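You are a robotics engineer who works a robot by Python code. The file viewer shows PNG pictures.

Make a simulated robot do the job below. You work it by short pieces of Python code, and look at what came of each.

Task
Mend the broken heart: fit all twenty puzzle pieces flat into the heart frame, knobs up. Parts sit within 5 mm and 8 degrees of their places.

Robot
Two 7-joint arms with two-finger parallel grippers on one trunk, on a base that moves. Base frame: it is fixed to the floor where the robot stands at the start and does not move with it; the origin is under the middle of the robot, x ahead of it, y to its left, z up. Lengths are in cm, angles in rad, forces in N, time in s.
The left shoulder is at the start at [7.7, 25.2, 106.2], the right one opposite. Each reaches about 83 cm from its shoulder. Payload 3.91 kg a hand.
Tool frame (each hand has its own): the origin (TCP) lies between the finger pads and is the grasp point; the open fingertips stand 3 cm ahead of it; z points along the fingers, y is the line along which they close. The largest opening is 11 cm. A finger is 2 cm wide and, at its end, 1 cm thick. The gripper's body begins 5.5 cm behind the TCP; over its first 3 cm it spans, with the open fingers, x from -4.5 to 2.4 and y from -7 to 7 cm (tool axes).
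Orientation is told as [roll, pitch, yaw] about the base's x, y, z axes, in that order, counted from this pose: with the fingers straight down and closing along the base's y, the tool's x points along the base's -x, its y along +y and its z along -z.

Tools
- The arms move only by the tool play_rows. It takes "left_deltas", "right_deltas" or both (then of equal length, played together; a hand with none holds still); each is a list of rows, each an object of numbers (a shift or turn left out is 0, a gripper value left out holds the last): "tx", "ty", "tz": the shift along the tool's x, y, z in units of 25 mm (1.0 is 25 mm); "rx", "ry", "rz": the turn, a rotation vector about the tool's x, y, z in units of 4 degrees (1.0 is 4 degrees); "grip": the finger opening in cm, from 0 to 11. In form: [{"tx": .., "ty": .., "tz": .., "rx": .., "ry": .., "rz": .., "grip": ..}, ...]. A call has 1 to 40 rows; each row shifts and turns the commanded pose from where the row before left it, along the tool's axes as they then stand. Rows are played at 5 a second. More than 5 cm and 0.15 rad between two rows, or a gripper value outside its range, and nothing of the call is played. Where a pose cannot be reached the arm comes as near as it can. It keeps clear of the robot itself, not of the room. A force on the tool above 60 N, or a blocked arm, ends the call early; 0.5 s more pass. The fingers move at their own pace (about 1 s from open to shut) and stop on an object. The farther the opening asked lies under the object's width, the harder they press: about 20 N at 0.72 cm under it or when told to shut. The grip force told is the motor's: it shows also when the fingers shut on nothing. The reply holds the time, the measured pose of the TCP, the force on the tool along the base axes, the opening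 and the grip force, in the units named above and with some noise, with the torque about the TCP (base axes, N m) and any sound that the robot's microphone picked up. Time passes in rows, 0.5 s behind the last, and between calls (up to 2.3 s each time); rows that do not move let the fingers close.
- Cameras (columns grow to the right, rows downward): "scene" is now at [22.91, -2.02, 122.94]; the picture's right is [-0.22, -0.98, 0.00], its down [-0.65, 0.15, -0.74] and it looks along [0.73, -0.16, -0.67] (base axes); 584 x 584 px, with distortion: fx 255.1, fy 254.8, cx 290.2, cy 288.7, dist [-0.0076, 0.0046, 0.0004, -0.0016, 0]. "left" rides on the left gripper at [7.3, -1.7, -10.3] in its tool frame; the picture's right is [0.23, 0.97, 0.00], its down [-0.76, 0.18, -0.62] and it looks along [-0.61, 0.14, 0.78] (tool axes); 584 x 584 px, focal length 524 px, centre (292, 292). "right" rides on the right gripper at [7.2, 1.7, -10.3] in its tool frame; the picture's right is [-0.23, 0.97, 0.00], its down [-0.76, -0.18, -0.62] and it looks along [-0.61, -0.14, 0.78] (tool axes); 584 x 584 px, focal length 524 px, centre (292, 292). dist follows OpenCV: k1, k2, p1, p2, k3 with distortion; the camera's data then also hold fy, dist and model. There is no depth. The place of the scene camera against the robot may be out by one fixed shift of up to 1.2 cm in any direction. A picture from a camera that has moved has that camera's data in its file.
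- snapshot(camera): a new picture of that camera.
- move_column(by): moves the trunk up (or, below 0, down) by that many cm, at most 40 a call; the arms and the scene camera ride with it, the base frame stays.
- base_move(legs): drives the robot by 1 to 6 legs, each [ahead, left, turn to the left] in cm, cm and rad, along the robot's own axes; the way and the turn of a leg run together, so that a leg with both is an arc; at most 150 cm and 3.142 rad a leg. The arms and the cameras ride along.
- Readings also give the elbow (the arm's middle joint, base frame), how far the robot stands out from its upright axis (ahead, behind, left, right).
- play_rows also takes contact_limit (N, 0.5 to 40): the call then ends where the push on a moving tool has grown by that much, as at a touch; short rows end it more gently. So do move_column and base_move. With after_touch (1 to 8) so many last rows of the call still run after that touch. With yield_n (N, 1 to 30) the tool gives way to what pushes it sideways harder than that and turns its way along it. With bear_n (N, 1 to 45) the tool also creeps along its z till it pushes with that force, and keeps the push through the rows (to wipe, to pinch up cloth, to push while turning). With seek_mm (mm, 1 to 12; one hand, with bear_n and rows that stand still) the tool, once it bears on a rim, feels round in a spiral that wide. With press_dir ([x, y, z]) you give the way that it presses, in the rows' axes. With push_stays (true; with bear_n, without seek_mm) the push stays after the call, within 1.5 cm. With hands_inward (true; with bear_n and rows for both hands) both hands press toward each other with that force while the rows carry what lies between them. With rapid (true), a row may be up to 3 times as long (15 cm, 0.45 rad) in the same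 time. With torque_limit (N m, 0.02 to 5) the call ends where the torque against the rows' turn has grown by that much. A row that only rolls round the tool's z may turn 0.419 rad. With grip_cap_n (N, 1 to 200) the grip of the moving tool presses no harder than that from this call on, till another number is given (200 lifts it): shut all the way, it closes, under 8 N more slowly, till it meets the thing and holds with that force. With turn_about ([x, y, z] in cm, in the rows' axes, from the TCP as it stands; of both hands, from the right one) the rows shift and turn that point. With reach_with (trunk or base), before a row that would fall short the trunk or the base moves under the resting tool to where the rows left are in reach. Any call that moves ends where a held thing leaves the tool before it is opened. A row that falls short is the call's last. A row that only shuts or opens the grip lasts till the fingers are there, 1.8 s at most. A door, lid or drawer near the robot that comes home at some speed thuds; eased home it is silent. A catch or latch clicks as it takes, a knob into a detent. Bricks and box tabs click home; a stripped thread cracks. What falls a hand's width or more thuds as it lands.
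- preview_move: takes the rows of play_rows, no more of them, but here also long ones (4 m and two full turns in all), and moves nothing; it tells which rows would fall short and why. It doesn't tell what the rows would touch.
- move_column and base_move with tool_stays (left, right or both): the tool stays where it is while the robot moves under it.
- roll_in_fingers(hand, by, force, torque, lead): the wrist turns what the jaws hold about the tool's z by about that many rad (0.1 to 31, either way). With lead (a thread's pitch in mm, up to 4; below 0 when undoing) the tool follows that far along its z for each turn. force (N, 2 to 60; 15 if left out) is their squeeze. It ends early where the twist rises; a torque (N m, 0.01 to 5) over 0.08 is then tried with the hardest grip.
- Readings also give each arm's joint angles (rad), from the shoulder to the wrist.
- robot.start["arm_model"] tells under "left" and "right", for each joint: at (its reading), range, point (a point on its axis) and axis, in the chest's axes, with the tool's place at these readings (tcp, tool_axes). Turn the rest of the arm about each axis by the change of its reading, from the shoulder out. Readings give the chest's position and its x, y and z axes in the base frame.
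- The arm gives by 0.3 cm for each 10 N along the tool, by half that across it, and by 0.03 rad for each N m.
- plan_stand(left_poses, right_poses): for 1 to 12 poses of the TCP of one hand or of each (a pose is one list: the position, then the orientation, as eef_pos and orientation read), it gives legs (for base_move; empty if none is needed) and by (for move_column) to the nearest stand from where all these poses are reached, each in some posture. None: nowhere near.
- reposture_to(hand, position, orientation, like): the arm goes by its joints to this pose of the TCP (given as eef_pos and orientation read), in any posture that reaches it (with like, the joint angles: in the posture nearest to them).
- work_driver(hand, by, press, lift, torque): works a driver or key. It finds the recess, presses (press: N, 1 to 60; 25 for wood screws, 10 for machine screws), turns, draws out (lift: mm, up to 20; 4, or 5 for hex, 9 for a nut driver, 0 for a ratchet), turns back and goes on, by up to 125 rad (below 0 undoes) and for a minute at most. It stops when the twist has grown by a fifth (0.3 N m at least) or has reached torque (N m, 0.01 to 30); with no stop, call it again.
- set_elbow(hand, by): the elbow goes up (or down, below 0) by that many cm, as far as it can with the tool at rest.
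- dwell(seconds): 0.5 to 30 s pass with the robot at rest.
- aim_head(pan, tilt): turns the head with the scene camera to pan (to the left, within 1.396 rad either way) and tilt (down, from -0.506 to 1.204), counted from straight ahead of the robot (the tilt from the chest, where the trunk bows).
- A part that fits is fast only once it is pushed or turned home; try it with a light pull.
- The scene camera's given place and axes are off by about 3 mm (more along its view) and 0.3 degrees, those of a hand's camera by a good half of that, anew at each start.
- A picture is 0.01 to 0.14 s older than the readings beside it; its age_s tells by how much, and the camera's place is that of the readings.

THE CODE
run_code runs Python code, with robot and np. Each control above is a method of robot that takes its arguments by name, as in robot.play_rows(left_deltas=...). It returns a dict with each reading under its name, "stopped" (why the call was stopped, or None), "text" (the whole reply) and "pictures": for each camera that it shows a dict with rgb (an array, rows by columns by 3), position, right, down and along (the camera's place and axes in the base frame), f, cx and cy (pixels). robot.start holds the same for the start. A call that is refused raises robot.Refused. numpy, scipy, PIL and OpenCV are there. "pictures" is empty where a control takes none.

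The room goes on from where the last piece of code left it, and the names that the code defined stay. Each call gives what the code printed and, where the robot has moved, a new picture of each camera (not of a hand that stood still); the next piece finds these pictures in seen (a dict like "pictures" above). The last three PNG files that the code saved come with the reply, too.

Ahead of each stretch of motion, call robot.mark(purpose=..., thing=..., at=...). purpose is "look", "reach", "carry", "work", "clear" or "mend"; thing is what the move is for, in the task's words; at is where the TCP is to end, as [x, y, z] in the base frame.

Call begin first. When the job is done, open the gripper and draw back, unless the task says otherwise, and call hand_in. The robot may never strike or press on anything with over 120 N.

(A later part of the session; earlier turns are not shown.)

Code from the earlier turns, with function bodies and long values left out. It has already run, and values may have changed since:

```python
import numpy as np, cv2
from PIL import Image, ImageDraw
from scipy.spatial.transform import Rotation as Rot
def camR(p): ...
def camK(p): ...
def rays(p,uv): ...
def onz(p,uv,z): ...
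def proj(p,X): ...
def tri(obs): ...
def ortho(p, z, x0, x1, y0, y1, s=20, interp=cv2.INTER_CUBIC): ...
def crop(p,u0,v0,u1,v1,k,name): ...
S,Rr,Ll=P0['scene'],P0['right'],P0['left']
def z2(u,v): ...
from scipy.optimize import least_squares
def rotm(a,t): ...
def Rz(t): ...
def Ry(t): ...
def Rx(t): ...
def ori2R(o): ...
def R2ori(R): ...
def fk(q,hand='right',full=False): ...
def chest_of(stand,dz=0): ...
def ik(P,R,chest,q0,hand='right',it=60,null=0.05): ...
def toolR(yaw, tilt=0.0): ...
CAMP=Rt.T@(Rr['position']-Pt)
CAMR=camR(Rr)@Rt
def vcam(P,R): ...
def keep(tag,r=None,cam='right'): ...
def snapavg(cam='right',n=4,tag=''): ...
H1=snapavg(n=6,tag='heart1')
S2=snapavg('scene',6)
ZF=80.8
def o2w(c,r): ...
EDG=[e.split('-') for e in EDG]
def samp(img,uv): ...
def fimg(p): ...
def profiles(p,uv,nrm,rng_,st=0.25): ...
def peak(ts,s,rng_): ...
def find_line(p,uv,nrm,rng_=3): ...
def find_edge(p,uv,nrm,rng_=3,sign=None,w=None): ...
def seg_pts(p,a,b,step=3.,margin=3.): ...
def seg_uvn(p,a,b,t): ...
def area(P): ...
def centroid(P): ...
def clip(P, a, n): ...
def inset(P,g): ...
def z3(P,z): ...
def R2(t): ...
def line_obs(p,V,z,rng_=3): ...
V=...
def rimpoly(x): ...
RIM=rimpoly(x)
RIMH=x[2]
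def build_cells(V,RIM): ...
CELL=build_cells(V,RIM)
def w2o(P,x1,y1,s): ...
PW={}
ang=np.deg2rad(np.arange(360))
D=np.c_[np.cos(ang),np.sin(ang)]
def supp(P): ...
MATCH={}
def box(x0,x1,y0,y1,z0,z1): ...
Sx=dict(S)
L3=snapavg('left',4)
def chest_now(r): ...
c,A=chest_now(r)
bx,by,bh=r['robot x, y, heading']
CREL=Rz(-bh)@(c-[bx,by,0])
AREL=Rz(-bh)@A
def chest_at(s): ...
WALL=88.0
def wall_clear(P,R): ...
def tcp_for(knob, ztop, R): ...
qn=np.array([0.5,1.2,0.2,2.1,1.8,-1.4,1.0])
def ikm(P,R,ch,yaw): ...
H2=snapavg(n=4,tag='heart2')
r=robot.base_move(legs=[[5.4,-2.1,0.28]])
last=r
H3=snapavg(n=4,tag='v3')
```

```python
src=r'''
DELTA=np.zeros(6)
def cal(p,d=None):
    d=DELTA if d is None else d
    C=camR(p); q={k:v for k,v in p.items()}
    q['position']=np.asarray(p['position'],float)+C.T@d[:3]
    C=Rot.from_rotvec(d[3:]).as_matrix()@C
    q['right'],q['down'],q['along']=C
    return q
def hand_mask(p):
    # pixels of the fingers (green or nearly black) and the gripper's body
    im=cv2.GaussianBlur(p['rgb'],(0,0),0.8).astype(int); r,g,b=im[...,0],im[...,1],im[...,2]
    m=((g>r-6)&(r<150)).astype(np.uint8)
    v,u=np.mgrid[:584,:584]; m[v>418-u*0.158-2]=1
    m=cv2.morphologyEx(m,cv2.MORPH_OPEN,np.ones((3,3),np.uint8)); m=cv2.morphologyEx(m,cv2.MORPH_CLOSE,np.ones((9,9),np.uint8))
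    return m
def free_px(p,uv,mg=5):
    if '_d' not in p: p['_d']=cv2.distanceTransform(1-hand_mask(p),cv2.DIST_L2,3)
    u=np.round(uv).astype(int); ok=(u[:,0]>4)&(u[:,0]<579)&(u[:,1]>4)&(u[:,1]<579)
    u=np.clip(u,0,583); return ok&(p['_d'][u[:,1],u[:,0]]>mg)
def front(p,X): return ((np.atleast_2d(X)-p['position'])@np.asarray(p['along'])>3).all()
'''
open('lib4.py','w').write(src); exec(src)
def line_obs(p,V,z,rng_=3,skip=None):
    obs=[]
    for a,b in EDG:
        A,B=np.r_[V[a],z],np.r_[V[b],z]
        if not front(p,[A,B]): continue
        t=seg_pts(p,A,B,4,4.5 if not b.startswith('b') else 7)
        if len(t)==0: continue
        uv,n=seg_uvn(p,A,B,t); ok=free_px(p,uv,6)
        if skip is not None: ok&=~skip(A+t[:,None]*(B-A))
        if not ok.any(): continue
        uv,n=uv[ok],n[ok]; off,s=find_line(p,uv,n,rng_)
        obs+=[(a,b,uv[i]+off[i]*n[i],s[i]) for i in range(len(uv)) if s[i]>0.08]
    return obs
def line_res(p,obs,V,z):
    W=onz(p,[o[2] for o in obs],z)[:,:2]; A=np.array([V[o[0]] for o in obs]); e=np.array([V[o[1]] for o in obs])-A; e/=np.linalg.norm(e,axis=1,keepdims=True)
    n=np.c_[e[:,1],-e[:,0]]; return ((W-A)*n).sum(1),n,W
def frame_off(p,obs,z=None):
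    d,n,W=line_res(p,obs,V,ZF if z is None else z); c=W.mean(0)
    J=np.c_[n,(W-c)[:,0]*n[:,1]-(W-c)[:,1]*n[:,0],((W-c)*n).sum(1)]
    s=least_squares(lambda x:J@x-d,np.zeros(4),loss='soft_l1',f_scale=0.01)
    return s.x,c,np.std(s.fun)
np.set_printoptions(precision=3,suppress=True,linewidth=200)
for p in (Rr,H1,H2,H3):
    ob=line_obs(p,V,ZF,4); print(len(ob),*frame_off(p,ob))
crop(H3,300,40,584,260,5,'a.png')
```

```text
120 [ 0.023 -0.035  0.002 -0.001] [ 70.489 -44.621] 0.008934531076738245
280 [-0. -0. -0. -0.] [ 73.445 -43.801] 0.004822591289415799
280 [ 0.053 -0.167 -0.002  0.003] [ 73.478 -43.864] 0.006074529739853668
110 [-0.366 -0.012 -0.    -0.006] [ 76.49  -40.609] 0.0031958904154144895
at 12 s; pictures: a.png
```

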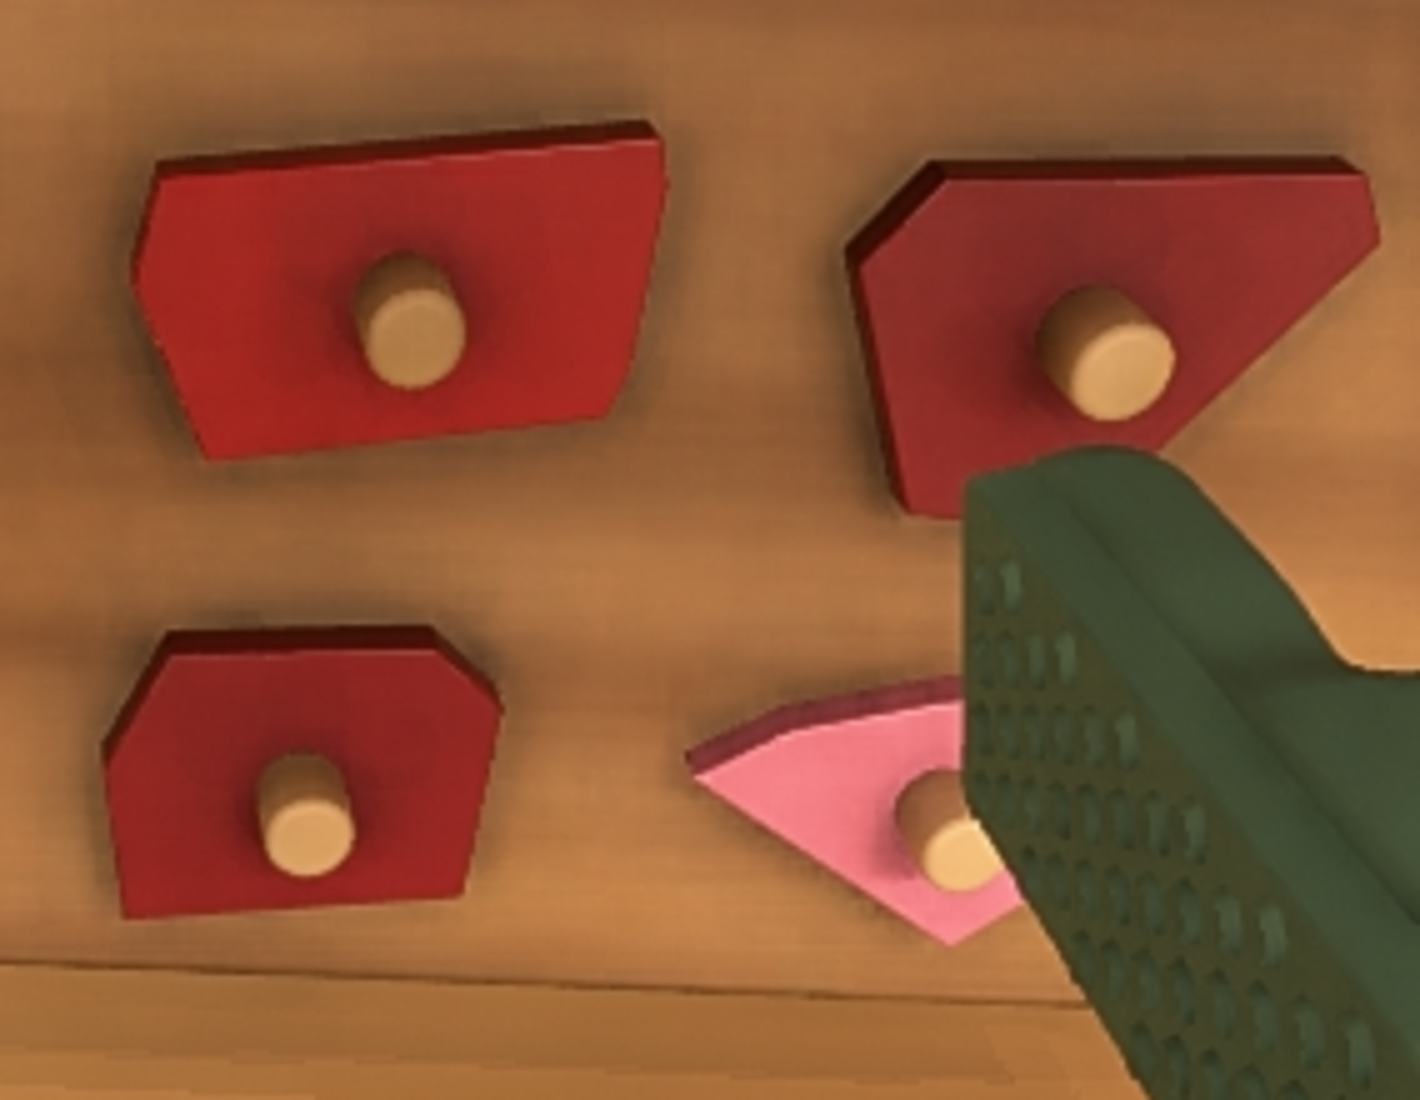

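```python
src=r'''
GAP=0.1; TH=0.7
def shape(k,g=None):
    c=MATCH[k][0]; return inset(CELL[c],GAP if g is None else g)-centroid(CELL[c])
def place(P,pose): return P@R2(pose[2]).T+pose[:2]
def knob_cover(p,uv,kxy,ztop,mg=4):
    c=np.c_[0.68*np.cos(ang[::20]),0.68*np.sin(ang[::20])]+kxy
    h=cv2.convexHull(proj(p,np.r_[z3(c,ztop),z3(c,ztop+1.85)]).astype(np.float32))
    return np.array([cv2.pointPolygonTest(h,(float(a),float(b)),True)>-mg for a,b in uv],bool)
def piece_obs(p,P,pose,ztop,rng_=3,th=None,mg=None):
    th=TH if th is None else th
    W=place(P,pose); ob=[]; cam=np.asarray(p['position'])
    for i in range(len(W)):
        j=(i+1)%len(W); e=W[j]-W[i]; nout=np.array([e[1],-e[0]])/np.linalg.norm(e)
        near=nout@(cam[:2]-W[i])>0
        At,Bt=np.r_[W[i],ztop],np.r_[W[j],ztop]
        m=(At+Bt)/2; _,nn=seg_uvn(p,At,Bt,np.array([.5])); wpx=abs((proj(p,m-[0,0,th])-proj(p,m))[0]@nn[0])
        for top in (1,0):
            if not near and top==0: continue
            if near and top==1 and wpx<5: continue
            if near and top==0 and 0.8<wpx<3: continue
            z=ztop-th*(1-top); A,B=np.r_[W[i],z],np.r_[W[j],z]
            t=seg_pts(p,A,B,3,4)
            if len(t)==0: continue
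            uv,n=seg_uvn(p,A,B,t); n=n*np.sign((proj(p,A+np.r_[nout*0.1,0])-proj(p,A))[0]@n[0])
            ok=free_px(p,uv,(rng_+3) if mg is None else mg)&~knob_cover(p,uv,pose[:2],ztop,rng_+2)
            if not ok.any(): continue
            uv,n=uv[ok],n[ok]
            rr=rng_ if not near else min(rng_,max(1.5,wpx/2-0.5)) if wpx>=3 else rng_
            off,s=find_edge(p,uv,n,rr)
            kind=0 if not near else (1 if top else 2)
            ob+=[(i,j,top,uv[k]+off[k]*n[k],s[k],kind) for k in range(len(uv)) if s[k]>5]
    return ob
def piece_res(p,P,ob,pose,ztop,th=None):
    th=TH if th is None else th
    I=np.array([o[0] for o in ob]);J=np.array([o[1] for o in ob]);T=np.array([o[2] for o in ob]);UV=np.array([o[3] for o in ob])
    W=place(P,pose); Wd=onz(p,UV,ztop-th*(1-T))[:,:2]; e=W[J]-W[I]; e/=np.linalg.norm(e,axis=1,keepdims=True); d=Wd-W[I]
    return d[:,0]*e[:,1]-d[:,1]*e[:,0]
def coarse(p,P,pose,ztop,dxy=0.8,dth=0.12):
    # search on the colour gradient along the silhouette
    if '_g' not in p:
        f=cv2.GaussianBlur(fimg(p),(0,0),1.5); p['_g']=np.concatenate([cv2.Sobel(f,-1,1,0),cv2.Sobel(f,-1,0,1)],2)/8
    free_px(p,np.zeros((1,2))); G=p['_g']; Dm=p['_d']; cam=np.asarray(p['position']); best=(-1,pose)
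    for stp,rad,ths in ((0.1,dxy,np.arange(-dth,dth+1e-6,0.03)),(0.03,0.09,np.arange(-0.03,0.031,0.01))):
        c0=np.array(best[1],float); best=(-1,c0); g=np.arange(-rad,rad+1e-6,stp); sh=np.array([[a,b] for a in g for b in g])
        for t_ in ths:
            W=place(P,c0+[0,0,t_]); X=[];N=[]
            for i in range(len(W)):
                j=(i+1)%len(W); e=W[j]-W[i]; L=np.linalg.norm(e); nout=np.array([e[1],-e[0]])/L; near=nout@(cam[:2]-W[i])>0
                t=(np.arange(int(L/0.3))+.5)/max(1,int(L/0.3))
                if len(t)==0: continue
                for z in ((ztop,ztop-TH) if near else (ztop,)):
                    A,B=np.r_[W[i],z],np.r_[W[j],z]; X.append(A+t[:,None]*(B-A)); N.append(seg_uvn(p,A,B,t)[1])
            X=np.concatenate(X);N=np.concatenate(N)
            uv=proj(p,(X[None]+z3(sh,0)[:,None]).reshape(-1,3)).reshape(len(sh),-1,2)
            u=np.clip(np.round(uv).astype(int),0,583); gg=G[u[...,1],u[...,0]]
            s=np.linalg.norm(gg[...,:3]*N[None,:,:1]+gg[...,3:]*N[None,:,1:],axis=2)
            s=(np.sqrt(np.minimum(s,25))*(Dm[u[...,1],u[...,0]]>4)).sum(1); b=s.argmax()
            if s[b]>best[0]: best=(s[b],c0+np.r_[sh[b],t_])
    return best[1]
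def fit_piece(p,k,pose,ztop,dxy=0.8,dth=0.12,P=None):
    P=shape(k) if P is None else P
    pose=coarse(p,P,np.array(pose,float),ztop,dxy,dth) if dxy else np.array(pose,float)
    for rr in (3,2.5,2):
        ob=piece_obs(p,P,pose,ztop,rr); p0=pose.copy()
        s=least_squares(lambda x:np.r_[piece_res(p,P,ob,x,ztop),0.02*(x-p0)],pose,loss='soft_l1',f_scale=0.01); pose=s.x
    d=s.fun[:-3]; J=s.jac[:-3]
    return pose,dict(n=len(ob),rms=float(np.sqrt(np.mean(d**2))),med=float(np.median(np.abs(d))),sig=0.02*np.sqrt(np.diag(np.linalg.pinv(J.T@J))*8),ob=ob,d=d)
def draw(p,items,name,k=3,box_=None,pts=None):
    if box_ is None:
        uv=np.concatenate([proj(p,X) for X,c in items]); box_=np.clip(np.r_[uv.min(0)-25,uv.max(0)+25],0,584).astype(int)
    u0,v0,u1,v1=box_; im=cv2.resize(p['rgb'][v0:v1,u0:u1],None,fx=k,fy=k,interpolation=cv2.INTER_CUBIC)
    T=lambda uv:np.round(((uv-[u0,v0]+0.5)*k-0.5)*16).astype(np.int32)
    for X,c in items: cv2.polylines(im,[T(proj(p,X))],True,c,1,cv2.LINE_AA,4)
    if pts is not None and len(pts):
        for a in T(np.array(pts)): cv2.circle(im,tuple(int(b) for b in a),24,(0,255,0),-1,cv2.LINE_AA,4)
    if name: Image.fromarray(im).save(name)
    return im
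'''
open('lib5.py','w').write(src); exec(src)
POSE={k:np.r_[centroid(PW[k]),-MATCH[k][1]] for k in MATCH}
ZT=80.7; items=[]; pts=[]
for k in (35,45,34):
    po,inf=fit_piece(H3,k,POSE[k],ZT); print(k,POSE[k],po,inf['n'],inf['rms'],inf['sig'])
    ob=inf['ob']; P=shape(k); kind=np.array([o[5] for o in ob]); I=np.array([o[0] for o in ob])
    print('  ',[(int(i),int(kd),round(float(np.median(inf['d'][(I==i)&(kind==kd)])),3)) for i in set(I) for kd in (0,1,2) if ((I==i)&(kind==kd)).sum()>2])
    s=least_squares(lambda x:piece_res(H3,P,ob,x[:3],ZT,x[4])-x[3],np.r_[po,0,0.7],loss='soft_l1',f_scale=0.01); print('   g,th',GAP-s.x[3],s.x[4],np.std(s.fun))
    W=place(P,po); items+=[(z3(W,ZT),(0,255,255)),(z3(W,ZT-TH),(0,0,255))]; pts+=[o[3] for o in ob]
    c=0.6*D[::10]+po[:2]; items+=[(z3(c,ZT),(255,255,0)),(z3(c,ZT+1.8),(255,255,0))]
draw(H3,items,'a.png',5,pts=pts);
```

```text
35 [ 74.845 -21.904  -3.124] [ 74.792 -22.104  -3.133] 75 0.030784380201117567 [0.027 0.023 0.015]
   [(0, 2, 0.021), (2, 0, 0.028), (3, 0, 0.04), (5, 0, 0.01)]
   g,th 0.09034163023541934 0.8505871037950199 0.011288289389555978
45 [ 82.151 -22.333  -0.279] [ 82.076 -22.534  -0.277] 48 0.029724336957152275 [0.025 0.027 0.018]
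   [(1, 2, 0.04), (3, 0, 0.035), (4, 0, 0.016), (5, 0, 0.014)]
   g,th 0.07441528866753985 0.7125371289848672 0.009030975607692678
34 [ 74.83  -12.764  -1.763] [ 74.76  -12.85   -1.785] 50 0.029024776852211543 [0.015 0.026 0.009]
   [(0, 2, 0.001), (1, 2, 0.074), (4, 0, 0.006)]
   g,th 0.08355959278405595 0.8189162109214517 0.0073527886344639274
at 12 s; pictures: a.png
```

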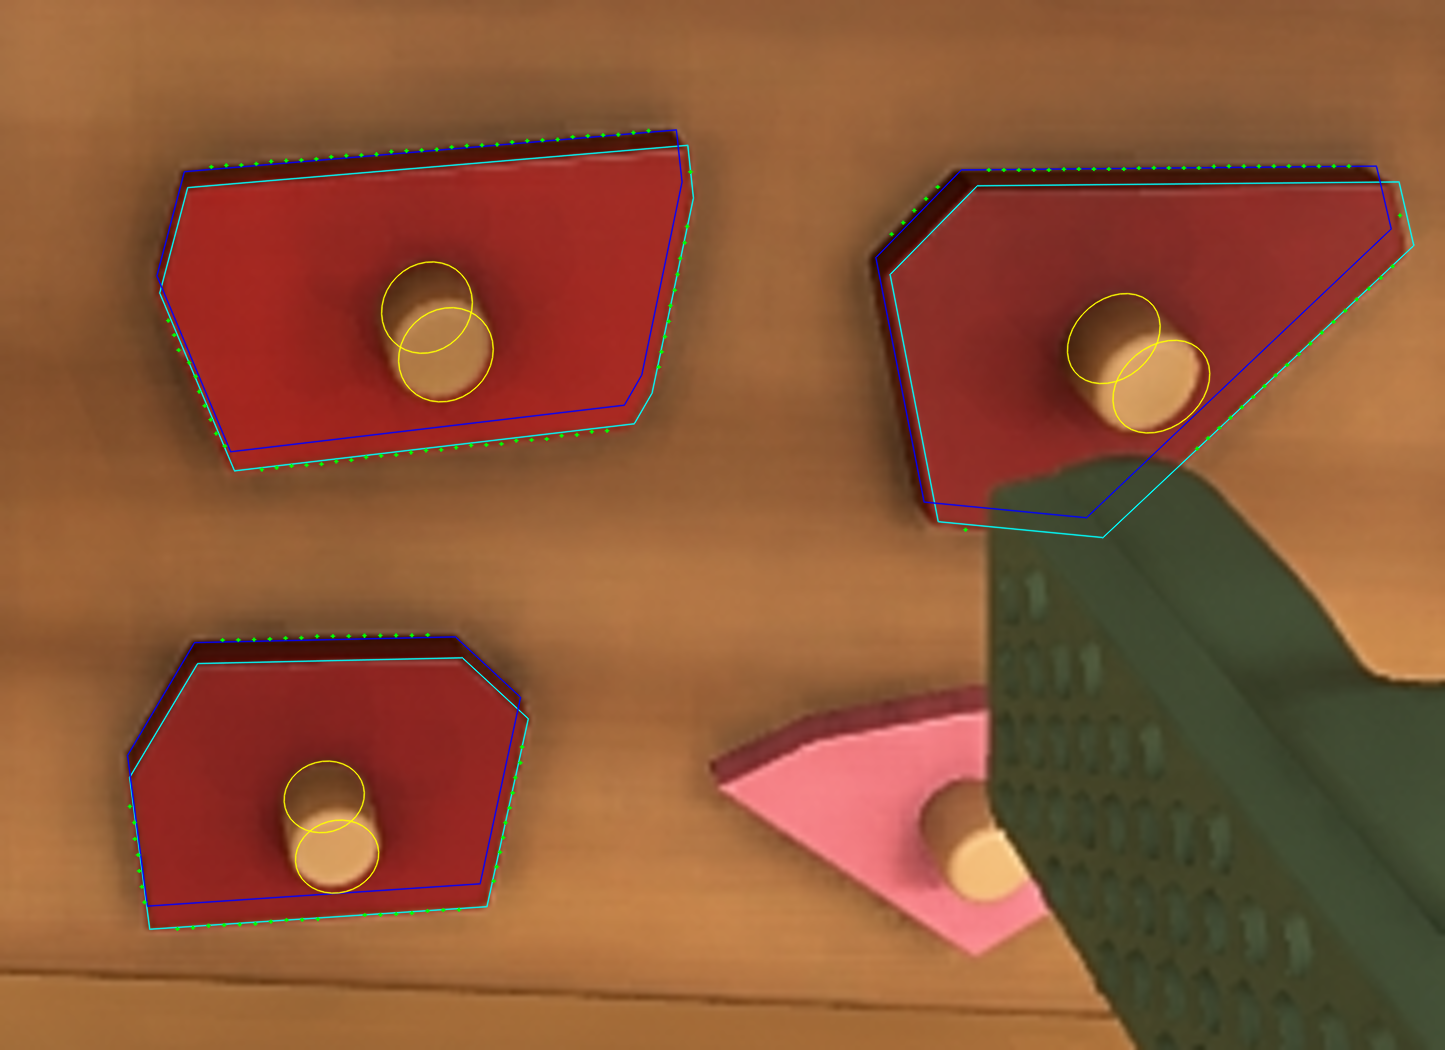

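```python
GAP=0.08; TH=0.8; ZT=80.7
src=r'''
GP=np.array([0,0,2.4])   # the gripping point on the pads, in the tool frame
def tool_of(p):
    R=camR(p).T@CAMR
    return np.asarray(p['position'],float)-R@CAMP,R
def meas(r): return np.array(r['right_eef_pos']),ori2R(r['right_orientation'])
def yaw_tilt(R,near=0.):
    y=R[:,1]; yaw=np.arctan2(-y[0],y[1]); yaw+=2*np.pi*np.round((near-yaw)/(2*np.pi))
    z=Rz(-yaw)@R[:,2]; return yaw,np.arctan2(z[0],-z[2])
def prof(n,ramp=4):
    ramp=min(ramp,n/2); t=(np.arange(n*20)+.5)/20
    v=np.sin(np.clip(np.minimum(t,n-t)/ramp,0,1)*np.pi/2)**2
    s=np.cumsum(v)[19::20]; return s/s[-1]
def path(P0,R0_,yaw0,P1,R1,yaw1,zc=None,lead=2,tail=2,nup=5,ndown=6,vmax=4.2,wmax=0.138,bow=0.,nmin=5):
    # way of the gripping point: up, over and down, blended
    G0=P0+R0_@GP; G1=P1+R1@GP
    y0,t0=yaw_tilt(R0_,yaw0); y1,t1=yaw_tilt(R1,yaw1)
    E0=Rot.from_matrix(toolR(y0,t0).T@R0_).as_rotvec(); E1=Rot.from_matrix(toolR(y1,t1).T@R1).as_rotvec()
    d=np.linalg.norm((G1-G0)[:2]) if zc is not None else np.linalg.norm(G1-G0); a=np.hypot(y1-y0,t1-t0)
    nh=int(np.ceil(max(d/vmax,a/wmax)))+4; nh=max(nh,nmin)
    s=np.r_[np.zeros(lead),prof(nh,4),np.ones(tail)]; n=len(s)
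    if zc is None: z=G0[2]+(G1[2]-G0[2])*s
    else:
        nu=min(nup,n); nd=min(ndown,n)
        z=G0[2]+(zc-G0[2])*np.r_[prof(nu,nu/2),np.ones(n-nu)]+(G1[2]-zc)*np.r_[np.zeros(n-nd),prof(nd,nd/2)]
    out=[]
    for i in range(n):
        R=toolR(y0+(y1-y0)*s[i],t0+(t1-t0)*s[i])@Rot.from_rotvec(E0+(E1-E0)*s[i]).as_matrix()
        G=np.r_[G0[:2]+(G1-G0)[:2]*s[i],z[i]]; G[0]-=bow*np.sin(np.pi*s[i])
        out.append((G-R@GP,R))
    return out
def rows_of(P,R,poses,grips=None):
    rows=[]
    for i,(P1,R1) in enumerate(poses):
        t=R.T@(P1-P)/2.5; w=Rot.from_matrix(R.T@R1).as_rotvec()/np.deg2rad(4)
        row=dict(zip(('tx','ty','tz','rx','ry','rz'),[float(round(v,6)) for v in np.r_[t,w]]))
        if grips is not None and grips[i] is not None: row['grip']=float(grips[i])
        rows.append(row); P,R=P1,R1
    return rows
def diff(A,B):
    return np.r_[A[0]-B[0]], Rot.from_matrix(A[1]@B[1].T).as_rotvec()
def play(poses,grips=None,check=True,**kw):
    global CMD,last,YAW
    rows=rows_of(*CMD,poses,grips)
    wc=min(wall_clear(*p) for p in poses); assert wc>0.6,('wall',wc)
    if check:
        t=robot.preview_move(right_deltas=rows)['text']
        if not preview_ok(t): raise RuntimeError(t)
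    r=robot.play_rows(right_deltas=rows,**kw); last=r
    for p in poses: YAW=yaw_tilt(p[1],YAW)[0]
    CMD=poses[-1]
    if r['stopped']: print('STOPPED',r['text'])
    return r
def brief(r):
    dp,dr=diff(meas(r),CMD)
    print('t',r['time_s'],'pos',r['right_eef_pos'],'meas-cmd',dp.round(2),dr.round(3),'F',r['right_contact_force'],'w',r['right_grip_width'],r['right_grasp_force'],'q',np.round(r['right_joint angles'],2).tolist(),'el',r['right_elbow'],'chest',r['chest position'])
'''
open('lib6.py','w').write(src); exec(src)
print(diff(tool_of(H3),meas(last)))
CMD=tool_of(H3); YAW=0.277
po,inf=fit_piece(H3,45,POSE[45],ZT); POSE[45]=po
R=toolR(0.0,0.3); G=np.r_[po[:2],ZT+1.2]; Pg=G-R@GP; Ph=Pg-R[:,2]*4.5
ps=path(*CMD,YAW,Ph,R,0.0,lead=0,tail=0,vmax=3.2)
gr=list(np.linspace(11,2.6,len(ps)))
print(len(ps),Ph,[round(wall_clear(*p),1) for p in ps])
pv=robot.preview_move(right_deltas=rows_of(*CMD,ps,gr)); print(pv)
```

```text
(array([ 0.064, -0.105, -0.112]), array([ 0.003,  0.   , -0.001]))
11 [ 80.047 -22.541  88.492] [np.float64(10.6), np.float64(10.4), np.float64(10.1), np.float64(9.4), np.float64(8.5), np.float64(7.7), np.float64(6.9), np.float64(6.1), np.float64(5.6), np.float64(5.3), np.float64(5.3)]
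{'stopped': None, 'text': 'every row is in reach', 'every row is in reach': '', 'pictures': {}}
at 12 s; pictures: scene
```

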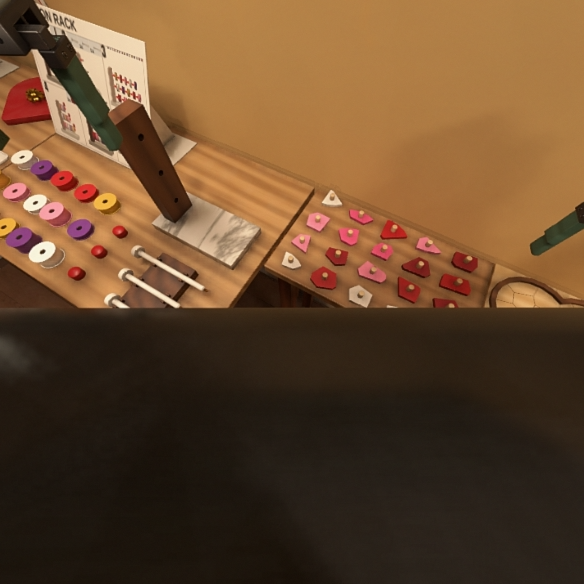

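```python
def preview_ok(t): return t.strip().startswith('every row is in reach')
print(last['pictures'].keys())
for nm,p,rd in (('start',Rr,robot.start),('H3',H3,last),('reply',last['pictures'].get('right',H3),last)):
    P,R=meas(rd); print(nm,R.T@(p['position']-P),Rot.from_matrix((camR(p)@R)@CAMR.T).as_rotvec(),p['position'])
for nm,p,P,o in (('H1',H1,[57.93,-41.51,105.74],[0.001,-0.001,0]),('H2',H2,[58.07,-41.41,105.57],[.001,.001,.002])):
    R=ori2R(o); print(nm,R.T@(p['position']-P),Rot.from_matrix((camR(p)@R)@CAMR.T).as_rotvec(),p['position'])
c,A=chest_now(last); p,R=fk(last['right_joint angles']); print(c+A@p,R2ori(A@R))
```

```text
dict_keys([])
start [  7.171   1.913 -10.292] [0. 0. 0.] [ 39.76 -31.53 115.97]
H3 [  7.145   1.767 -10.181] [ 0.    -0.002 -0.003] [ 63.47 -28.6  115.88]
reply [  7.145   1.767 -10.181] [ 0.    -0.002 -0.003] [ 63.47 -28.6  115.88]
H1 [  7.17    1.84  -10.215] [ 0.002 -0.001 -0.002] [ 50.75 -39.68 115.95]
H2 [  7.317   1.635 -10.251] [ 0.002 -0.002 -0.005] [ 50.76 -39.8  115.83]
[ 70.958 -28.368 105.628] [ 0.002 -0.001  0.278]
at 12 s; pictures: none, as the robot has not moved
```

```python
robot.mark(purpose="reach",thing="dark red puzzle piece, far row",at=Pg.round(1).tolist())
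r=play(ps,gr); brief(r)
VIEWS=[H3]
p=snapavg(n=3,tag='hover45'); p['rd']=r; p['cmd']=CMD; VIEWS.append(p)
print('cam-cmd',*diff(tool_of(p),CMD))
po,inf=fit_piece(p,45,POSE[45],ZT); print(POSE[45],po,inf['n'],inf['rms'],inf['sig'])
P=shape(45); ob=inf['ob']
s=least_squares(lambda x:piece_res(p,P,ob,x[:3],x[3],x[4]),np.r_[po,ZT,TH],loss='soft_l1',f_scale=0.01); print(s.x,np.std(s.fun))
W=place(P,po); c=0.62*D[::10]+po[:2]
draw(p,[(z3(W,ZT),(0,255,255)),(z3(W,ZT-TH),(0,0,255)),(z3(c,ZT),(255,255,0)),(z3(c,ZT+1.6),(255,255,0))],'a.png',4,pts=[o[3] for o in ob]);
```

```text
t 14.3 pos [80.05, -22.31, 88.62] meas-cmd [0.   0.23 0.13] [-0.002  0.007  0.004] F [-0.3, -0.6, 0.5] w 2.6 0.0 q [-0.69, 2.14, 0.39, 1.97, 1.19, -0.79, 1.59] el [65.86, -43.49, 127.65] chest [22.82, -7.76, 120.86]
cam-cmd [-0.045 -0.175  0.117] [-0.001  0.005  0.004]
[ 82.087 -22.541  -0.275] [ 82.192 -22.888  -0.272] 171 0.017177806696178886 [0.007 0.01  0.005]
[ 82.232 -22.896  -0.272  80.65    0.819] 0.014116365234767149
at 14 s; pictures: scene, right, a.png
```

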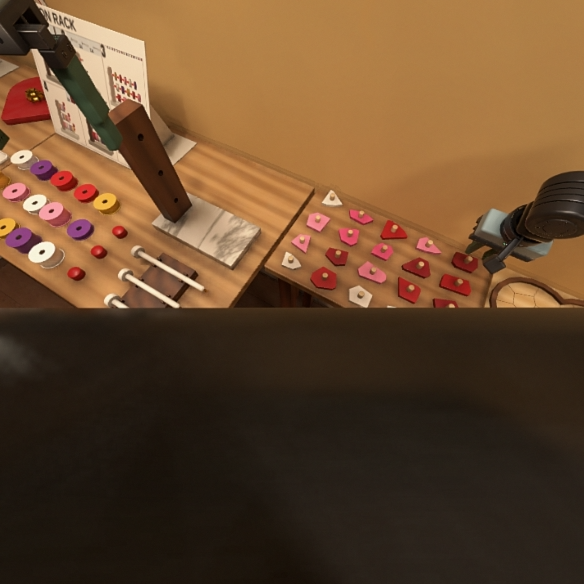

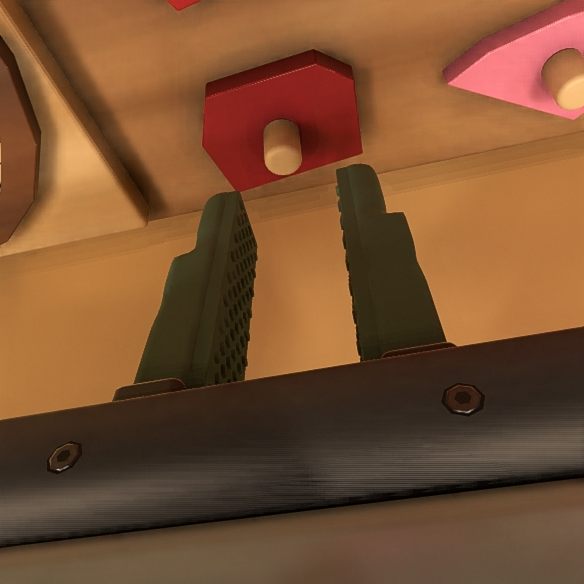

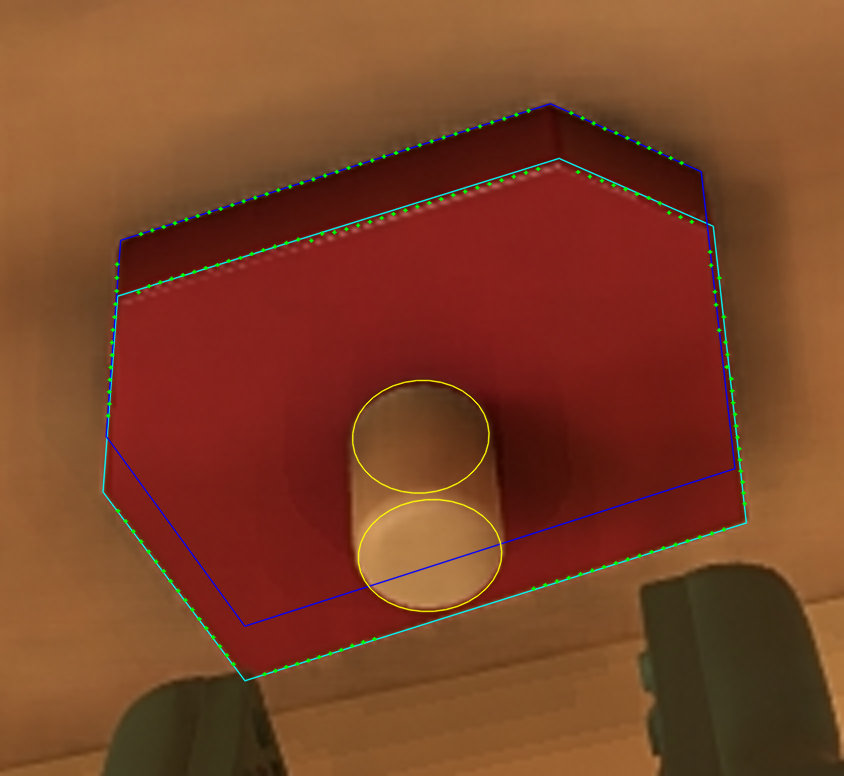

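```python
print(r['robot x, y, heading'])
c,A=chest_now(r); pp,R=fk(r['right_joint angles']); print(c+A@pp,R2ori(A@R),CMD[0],R2ori(CMD[1]))
P,R=meas(r); print(R.T@(p['position']-P),Rot.from_matrix((camR(p)@R)@CAMR.T).as_rotvec())
print(CAMR.round(4))
ims=[]
for q,w in ((H3,11),(p,2.6)):
    tc=dict(position=np.array([7.2,1.7,-10.3]),right=CAMR[0],down=CAMR[1],along=CAMR[2],f=523.6,cx=292.,cy=292.,rgb=np.clip(q['rgb']*2.0,0,255).astype(np.uint8))
    for sg in (-1,1):
        X=np.array([[1,sg*w/2,-1],[1,sg*w/2,3],[-1,sg*w/2,3],[-1,sg*w/2,-1]]); u=proj(tc,X[1])[0].astype(int)
        ims.append(draw(tc,[(X,(255,0,255))],None,6,box_=[u[0]-50,u[1]-25,u[0]+50,u[1]+95]))
Image.fromarray(np.vstack([np.hstack(ims[:2]),np.hstack(ims[2:])])).save('a.png')
```

```text
[20.21, -8.84, 0.52]
[ 80.267 -22.529  88.635] [-0.003 -0.295  0.005] [ 80.047 -22.541  88.492] [ 0.  -0.3  0. ]
[  7.242   1.499 -10.283] [ 0.002 -0.001 -0.002]
[[-0.226  0.974  0.003]
 [-0.764 -0.175 -0.621]
 [-0.605 -0.142  0.784]]
at 14 s; pictures: a.png
```

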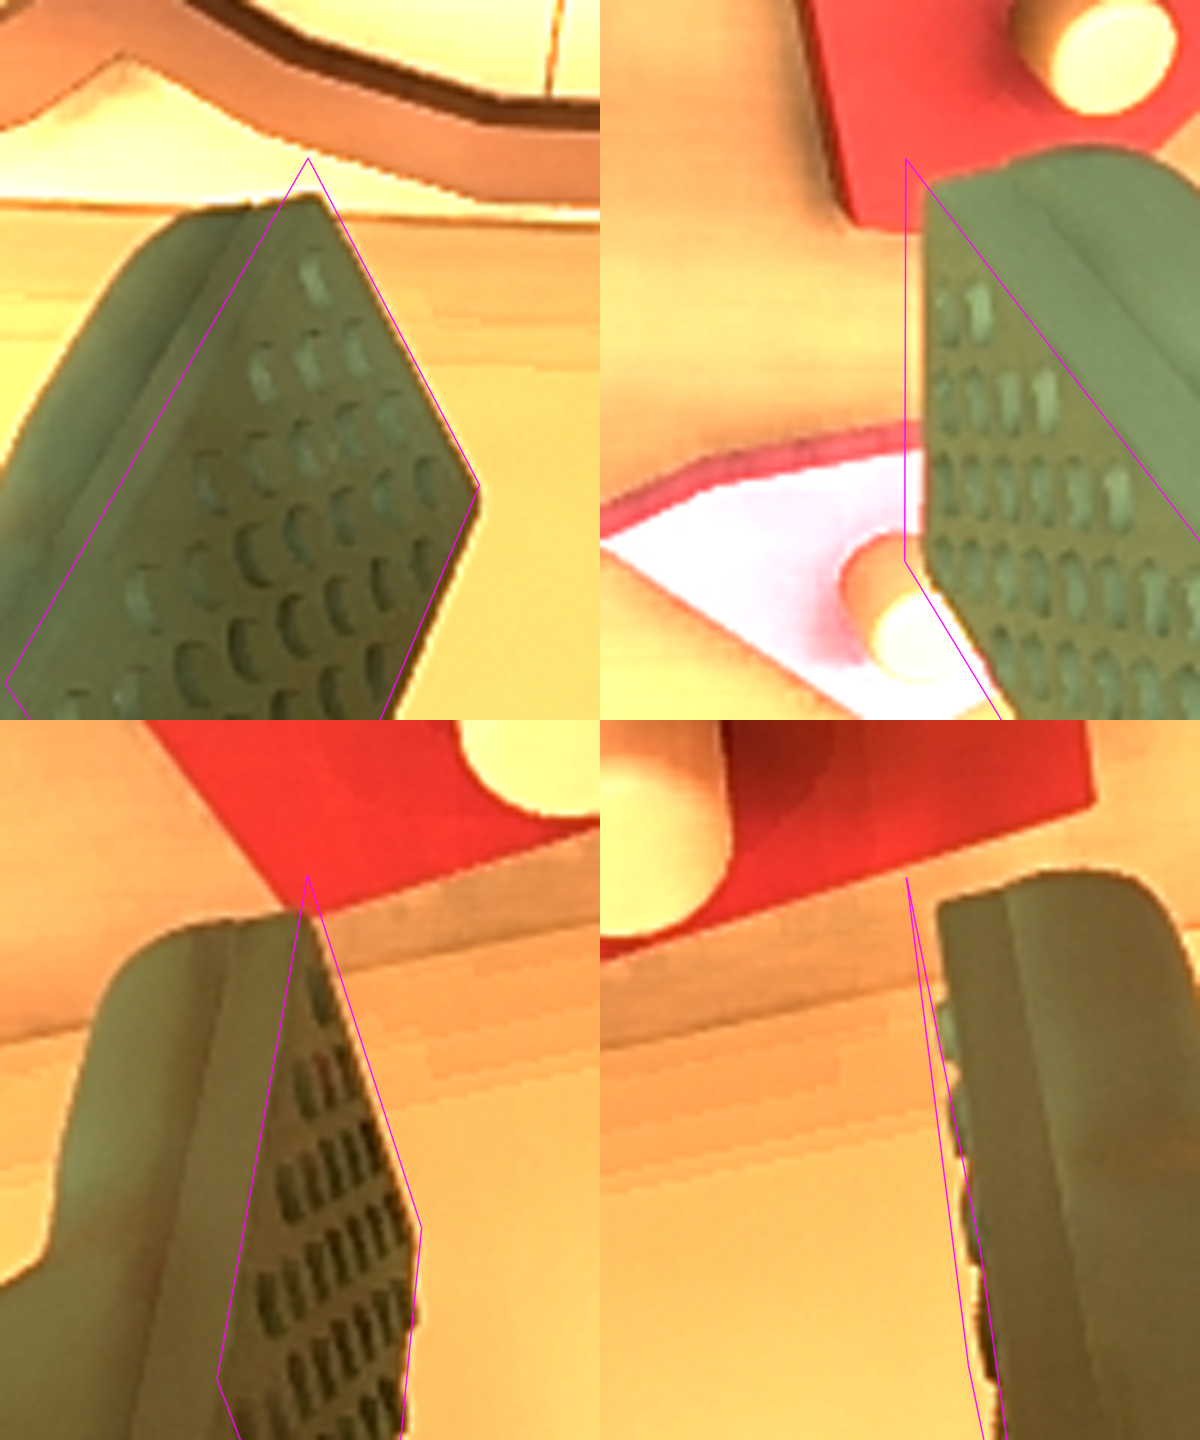

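```python
CAMP=np.array([7.22,1.68,-10.26])
src=r'''
def look(tag,n=3):
    p=snapavg(n=n,tag=tag); q=vcam(*CMD); q.update(rgb=p['rgb'],tag=tag,given={k:p[k] for k in('position','right','down','along')},cmd=CMD,rd={k:v for k,v in last.items() if k not in('pictures','text')})
    VIEWS.append(q); return q
BEV=0.02
def fit_piece_z(p,k,pose,z0,dxy=0.6,dth=0.09,sz=0.3):
    P=shape(k); pose,inf=fit_piece(p,k,pose,z0,dxy,dth); x=np.r_[pose,z0]
    for rr in (2.5,2):
        ob=piece_obs(p,P,x[:3],x[3],rr); kd=np.array([o[5] for o in ob]); x0=x.copy()
        s=least_squares(lambda x:np.r_[piece_res(p,P,ob,x[:3],x[3])+BEV*(kd==1),0.01*(x[:3]-x0[:3]),0.02*(x[3]-z0)/sz],x,loss='soft_l1',f_scale=0.015); x=s.x
    d=s.fun[:-4]; J=s.jac
    return x,dict(n=len(ob),rms=float(np.sqrt(np.mean(d**2))),sig=0.015*np.sqrt(np.diag(np.linalg.pinv(J.T@J))*8),ob=ob,d=d)
def show_piece(p,k,x,inf,name,kk=3):
    W=place(shape(k),x[:3]); c=0.63*D[::10]+x[:2]
    return draw(p,[(z3(W,x[3]),(0,255,255)),(z3(W,x[3]-TH),(0,0,255)),(z3(c,x[3]+1.6),(255,255,0))],name,kk,pts=[o[3] for o in inf['ob']])
def line_to(P1,R1,n,ramp=None):
    P0,R0_=CMD; w=Rot.from_matrix(R0_.T@R1).as_rotvec(); G0=P0+R0_@GP; G1=P1+R1@GP; out=[]
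    for s in prof(n,n/2 if ramp is None else ramp):
        R=R0_@Rot.from_rotvec(w*s).as_matrix(); out.append((G0+(G1-G0)*s-R@GP,R))
    return out
'''
open('lib7.py','w').write(src); exec(src)
VIEWS=[]
q=look('hover45')
x,inf=fit_piece_z(q,45,POSE[45],ZT); print(x,inf['n'],inf['rms'],inf['sig'])
X45=x
R=CMD[1]; G=np.r_[x[:2],x[3]+1.22]; Pg=G-R@GP
ps=line_to(Pg,R,5); 
r=play(ps+[ps[-1]],[None]*5+[0.3]); brief(r); print(r['text'].split('\n')[-3:])
q=look('grasp45')
x2,inf=fit_piece_z(q,45,x[:3],x[3],0.3,0.03); print(x2,inf['n'],inf['rms'],inf['sig']); show_piece(q,45,x2,inf,'a.png',4);
```

```text
[ 82.236 -22.949  -0.277  80.549] 170 0.013765957846729 [0.017 0.007 0.004 0.024]
t 16.2 pos [81.6, -22.94, 84.2] meas-cmd [0.07 0.01 0.14] [-0.002  0.007  0.004] F [0.8, 0.9, 0.3] w 1.17 18.5 q [-0.85, 2.18, 0.42, 1.85, 1.14, -0.69, 1.62] el [67.3, -41.52, 125.24] chest [22.82, -7.75, 120.86]
['chest position: [22.82, -7.75, 120.86]', 'chest axes: [[0.8172, 0.4736, -0.3283], [-0.5014, 0.8652, 0.0], [0.2841, 0.1646, 0.9446]]', 'head pan, tilt: [0.0, 1.15]']
[ 82.186 -22.965  -0.275  80.661] 184 0.017288721170512694 [0.017 0.007 0.005 0.023]
at 16 s; pictures: scene, right, a.png
```

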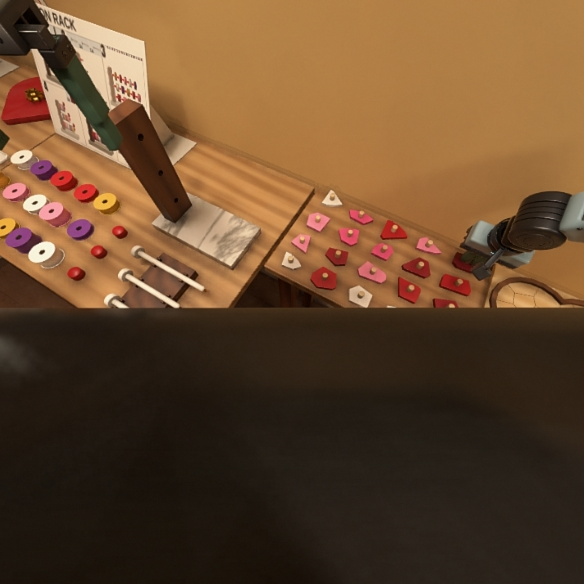

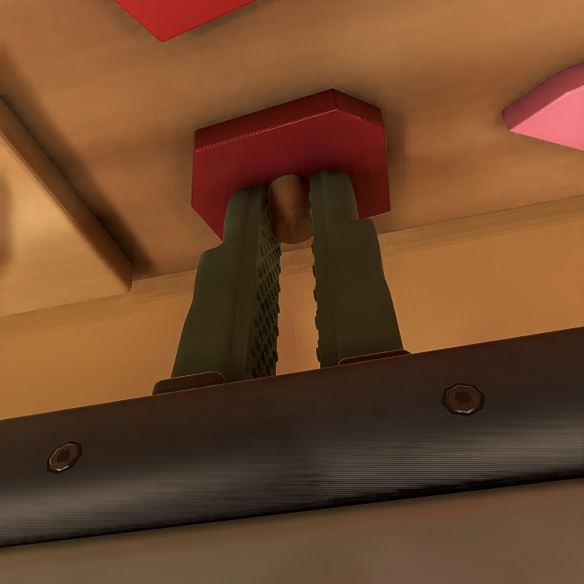

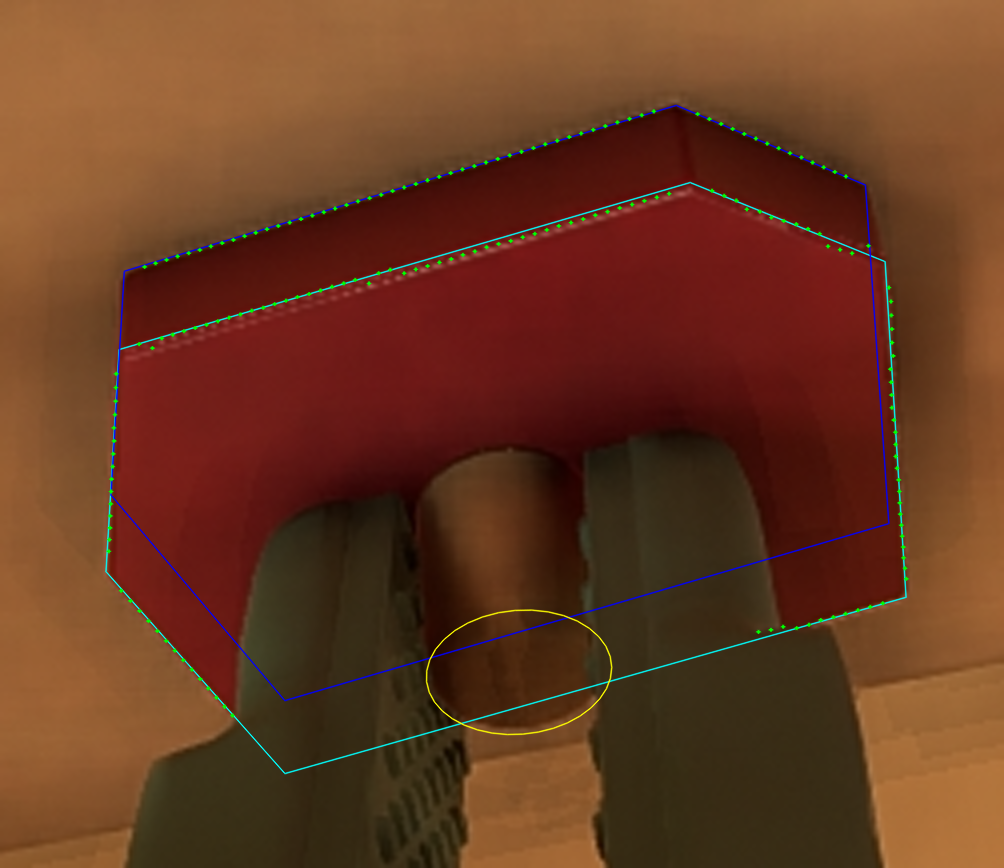

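```python
src=r'''
def tcam(): return dict(position=CAMP,right=CAMR[0],down=CAMR[1],along=CAMR[2],f=523.6,cx=292.,cy=292.)
def hand_mask(p):
    w=p['rd']['right_grip_width'] if 'rd' in p and 'right_grip_width' in p['rd'] else 11.
    m=np.zeros((584,584),np.uint8)
    for sg in (-1,1):
        for b in (box(-1.1,1.0,sg*(w/2),sg*(w/2+1.05),0,3.0),box(-1.15,1.15,sg*(w/2),sg*(w/2+1.65),-5.5,0.9)):
            cv2.fillConvexPoly(m,cv2.convexHull(np.round(proj(tcam(),b[0])).astype(np.int32)),1)
    v,u=np.mgrid[:584,:584]; m[v>418-u*0.158-2]=1
    return m
def prism_hull(p,W,z0,z1): return cv2.convexHull(np.round(proj(p,np.r_[z3(W,z0),z3(W,z1)])).astype(np.int32))
def occl(p,bodies):
    # bodies: (k, x, y, theta, ztop)
    m=np.zeros((584,584),np.uint8)
    for k,x in bodies:
        W=place(shape(k),x[:3])
        if not front(p,z3(W,x[3]+1.6)): continue
        cv2.fillConvexPoly(m,prism_hull(p,W,x[3]-TH,x[3]),1); cv2.fillConvexPoly(m,prism_hull(p,0.65*D[::20]+x[:2],x[3],x[3]+1.6),1)
    return m
def with_mask(p,m):
    q={k:v for k,v in p.items() if k!='_d'}; q['_d']=cv2.distanceTransform(1-np.maximum(m,hand_mask(p)),cv2.DIST_L2,3); return q
def moved(p,x,c):
    # the camera shifted by x[:3] and turned by x[3:] about the point c
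    R=Rot.from_rotvec(x[3:]).as_matrix(); q=dict(p); q['position']=c+R@(p['position']-c)+x[:3]
    q['right'],q['down'],q['along']=camR(p)@R.T
    return q
def rim_obs(p,rr):
    ob=[]; cam=p['position']
    for i in range(len(RIM)):
        j=(i+1)%len(RIM); e=RIM[j]-RIM[i]; nout=np.array([e[1],-e[0]])/np.linalg.norm(e)
        if not front(p,z3(RIM[[i,j]],ZF)): continue
        face=-nout@(cam[:2]-RIM[i])/(cam[2]-ZF)*RIMH
        if -0.02<face<0.12: continue
        z=ZF if face>0 else ZF+RIMH; A,B=np.r_[RIM[i],z],np.r_[RIM[j],z]
        t=seg_pts(p,A,B,5,5)
        if len(t)==0: continue
        uv,n=seg_uvn(p,A,B,t); n=n*np.sign((proj(p,A+np.r_[nout*0.1,0])-proj(p,A))[0]@n[0]); ok=free_px(p,uv,rr+3)
        if not ok.any(): continue
        uv,n=uv[ok],n[ok]; off,s=find_edge(p,uv,n,rr,sign=-1)
        ob+=[(RIM[i],RIM[j],z,uv[k]+off[k]*n[k],'r') for k in range(len(uv)) if s[k]>6]
    return ob
def lines_obs(p,rr):
    m=np.zeros((584,584),np.uint8)
    for i in range(len(RIM)):
        W=RIM[[i,(i+1)%len(RIM)]]
        if front(p,z3(W,ZF+RIMH)): cv2.fillConvexPoly(m,prism_hull(p,W,ZF,ZF+RIMH),1)
    q=dict(p); q['_d']=np.minimum(p['_d'],cv2.distanceTransform(1-m,cv2.DIST_L2,3))
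    return [(V[a],V[b],ZF,uv,'l') for a,b,uv,s in line_obs(q,V,ZF,rr)]
def obs_arr(ob):
    A=np.array([o[0] for o in ob]); e=np.array([o[1] for o in ob])-A; e/=np.linalg.norm(e,axis=1,keepdims=True)
    return A,np.c_[e[:,1],-e[:,0]],np.array([o[2] for o in ob]),np.array([o[3] for o in ob])
def obs_res(p,arr):
    A,N,Z,UV=arr; return ((onz(p,UV,Z)[:,:2]-A)*N).sum(1)
'''
open('lib8.py','w').write(src); exec(src)
HELD=45; Rg=CMD[1]; xg=x2.copy()
# piece in the tool frame
def in_tool(x,cmd): return cmd[1].T@(np.r_[x[:2],x[3]]-cmd[0]), cmd[1].T@Rz(x[2])
def from_tool(h,cmd):
    c=cmd[0]+cmd[1]@h[0]; R=cmd[1]@h[1]; return np.r_[c[:2],np.arctan2(R[1,0],R[0,0]),c[2]]
def tool_for(h,xy,th,ztop):
    R=Rz(th)@h[1].T; return np.r_[xy,ztop]-R@h[0],R
HT=in_tool(xg,CMD); print(HT[0])
OFF=np.array([-0.25,-0.4,-0.2])
tgt=centroid(CELL[18])
P1,R1=tool_for(HT,tgt+OFF[:2],0,ZF+OFF[2]+TH+1.5)
ps=path(*CMD,YAW,P1,R1,0.28,zc=87.5,lead=2,tail=2); print(len(ps))
robot.mark(purpose="carry",thing="dark red puzzle piece to the heart frame",at=(P1-[0,0,1.5]).round(1).tolist())
r=play(ps); brief(r)
q=look('over18')
xh=from_tool(HT,CMD); x3,inf=fit_piece_z(q,45,xh[:3],xh[3],0.2,0.03); print(xh,x3,inf['n'],inf['rms'])
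qm=moved(q,np.r_[-OFF,0,0,0],q['position'])
items=[(z3(P,ZF),(0,0,255)) for P in CELL.values()]
draw(qm,items,'a.png',2,box_=[0,0,584,420]);
```

```text
[ 0.376 -0.015  3.444]
15
t 20.0 pos [71.99, -48.94, 86.54] meas-cmd [0.27 0.07 0.24] [-0.008  0.002  0.001] F [-0.4, 0.3, -0.4] w 1.17 19.1 q [0.28, 2.04, -1.07, 1.99, 1.14, -0.14, 0.88] el [54.43, -54.47, 132.48] chest [22.78, -7.53, 120.67]
[ 72.355 -48.848  -0.     82.9  ] [ 72.35  -48.847   0.002  82.905] 163 0.01936151526079676
at 20 s; pictures: scene, right, a.png
```

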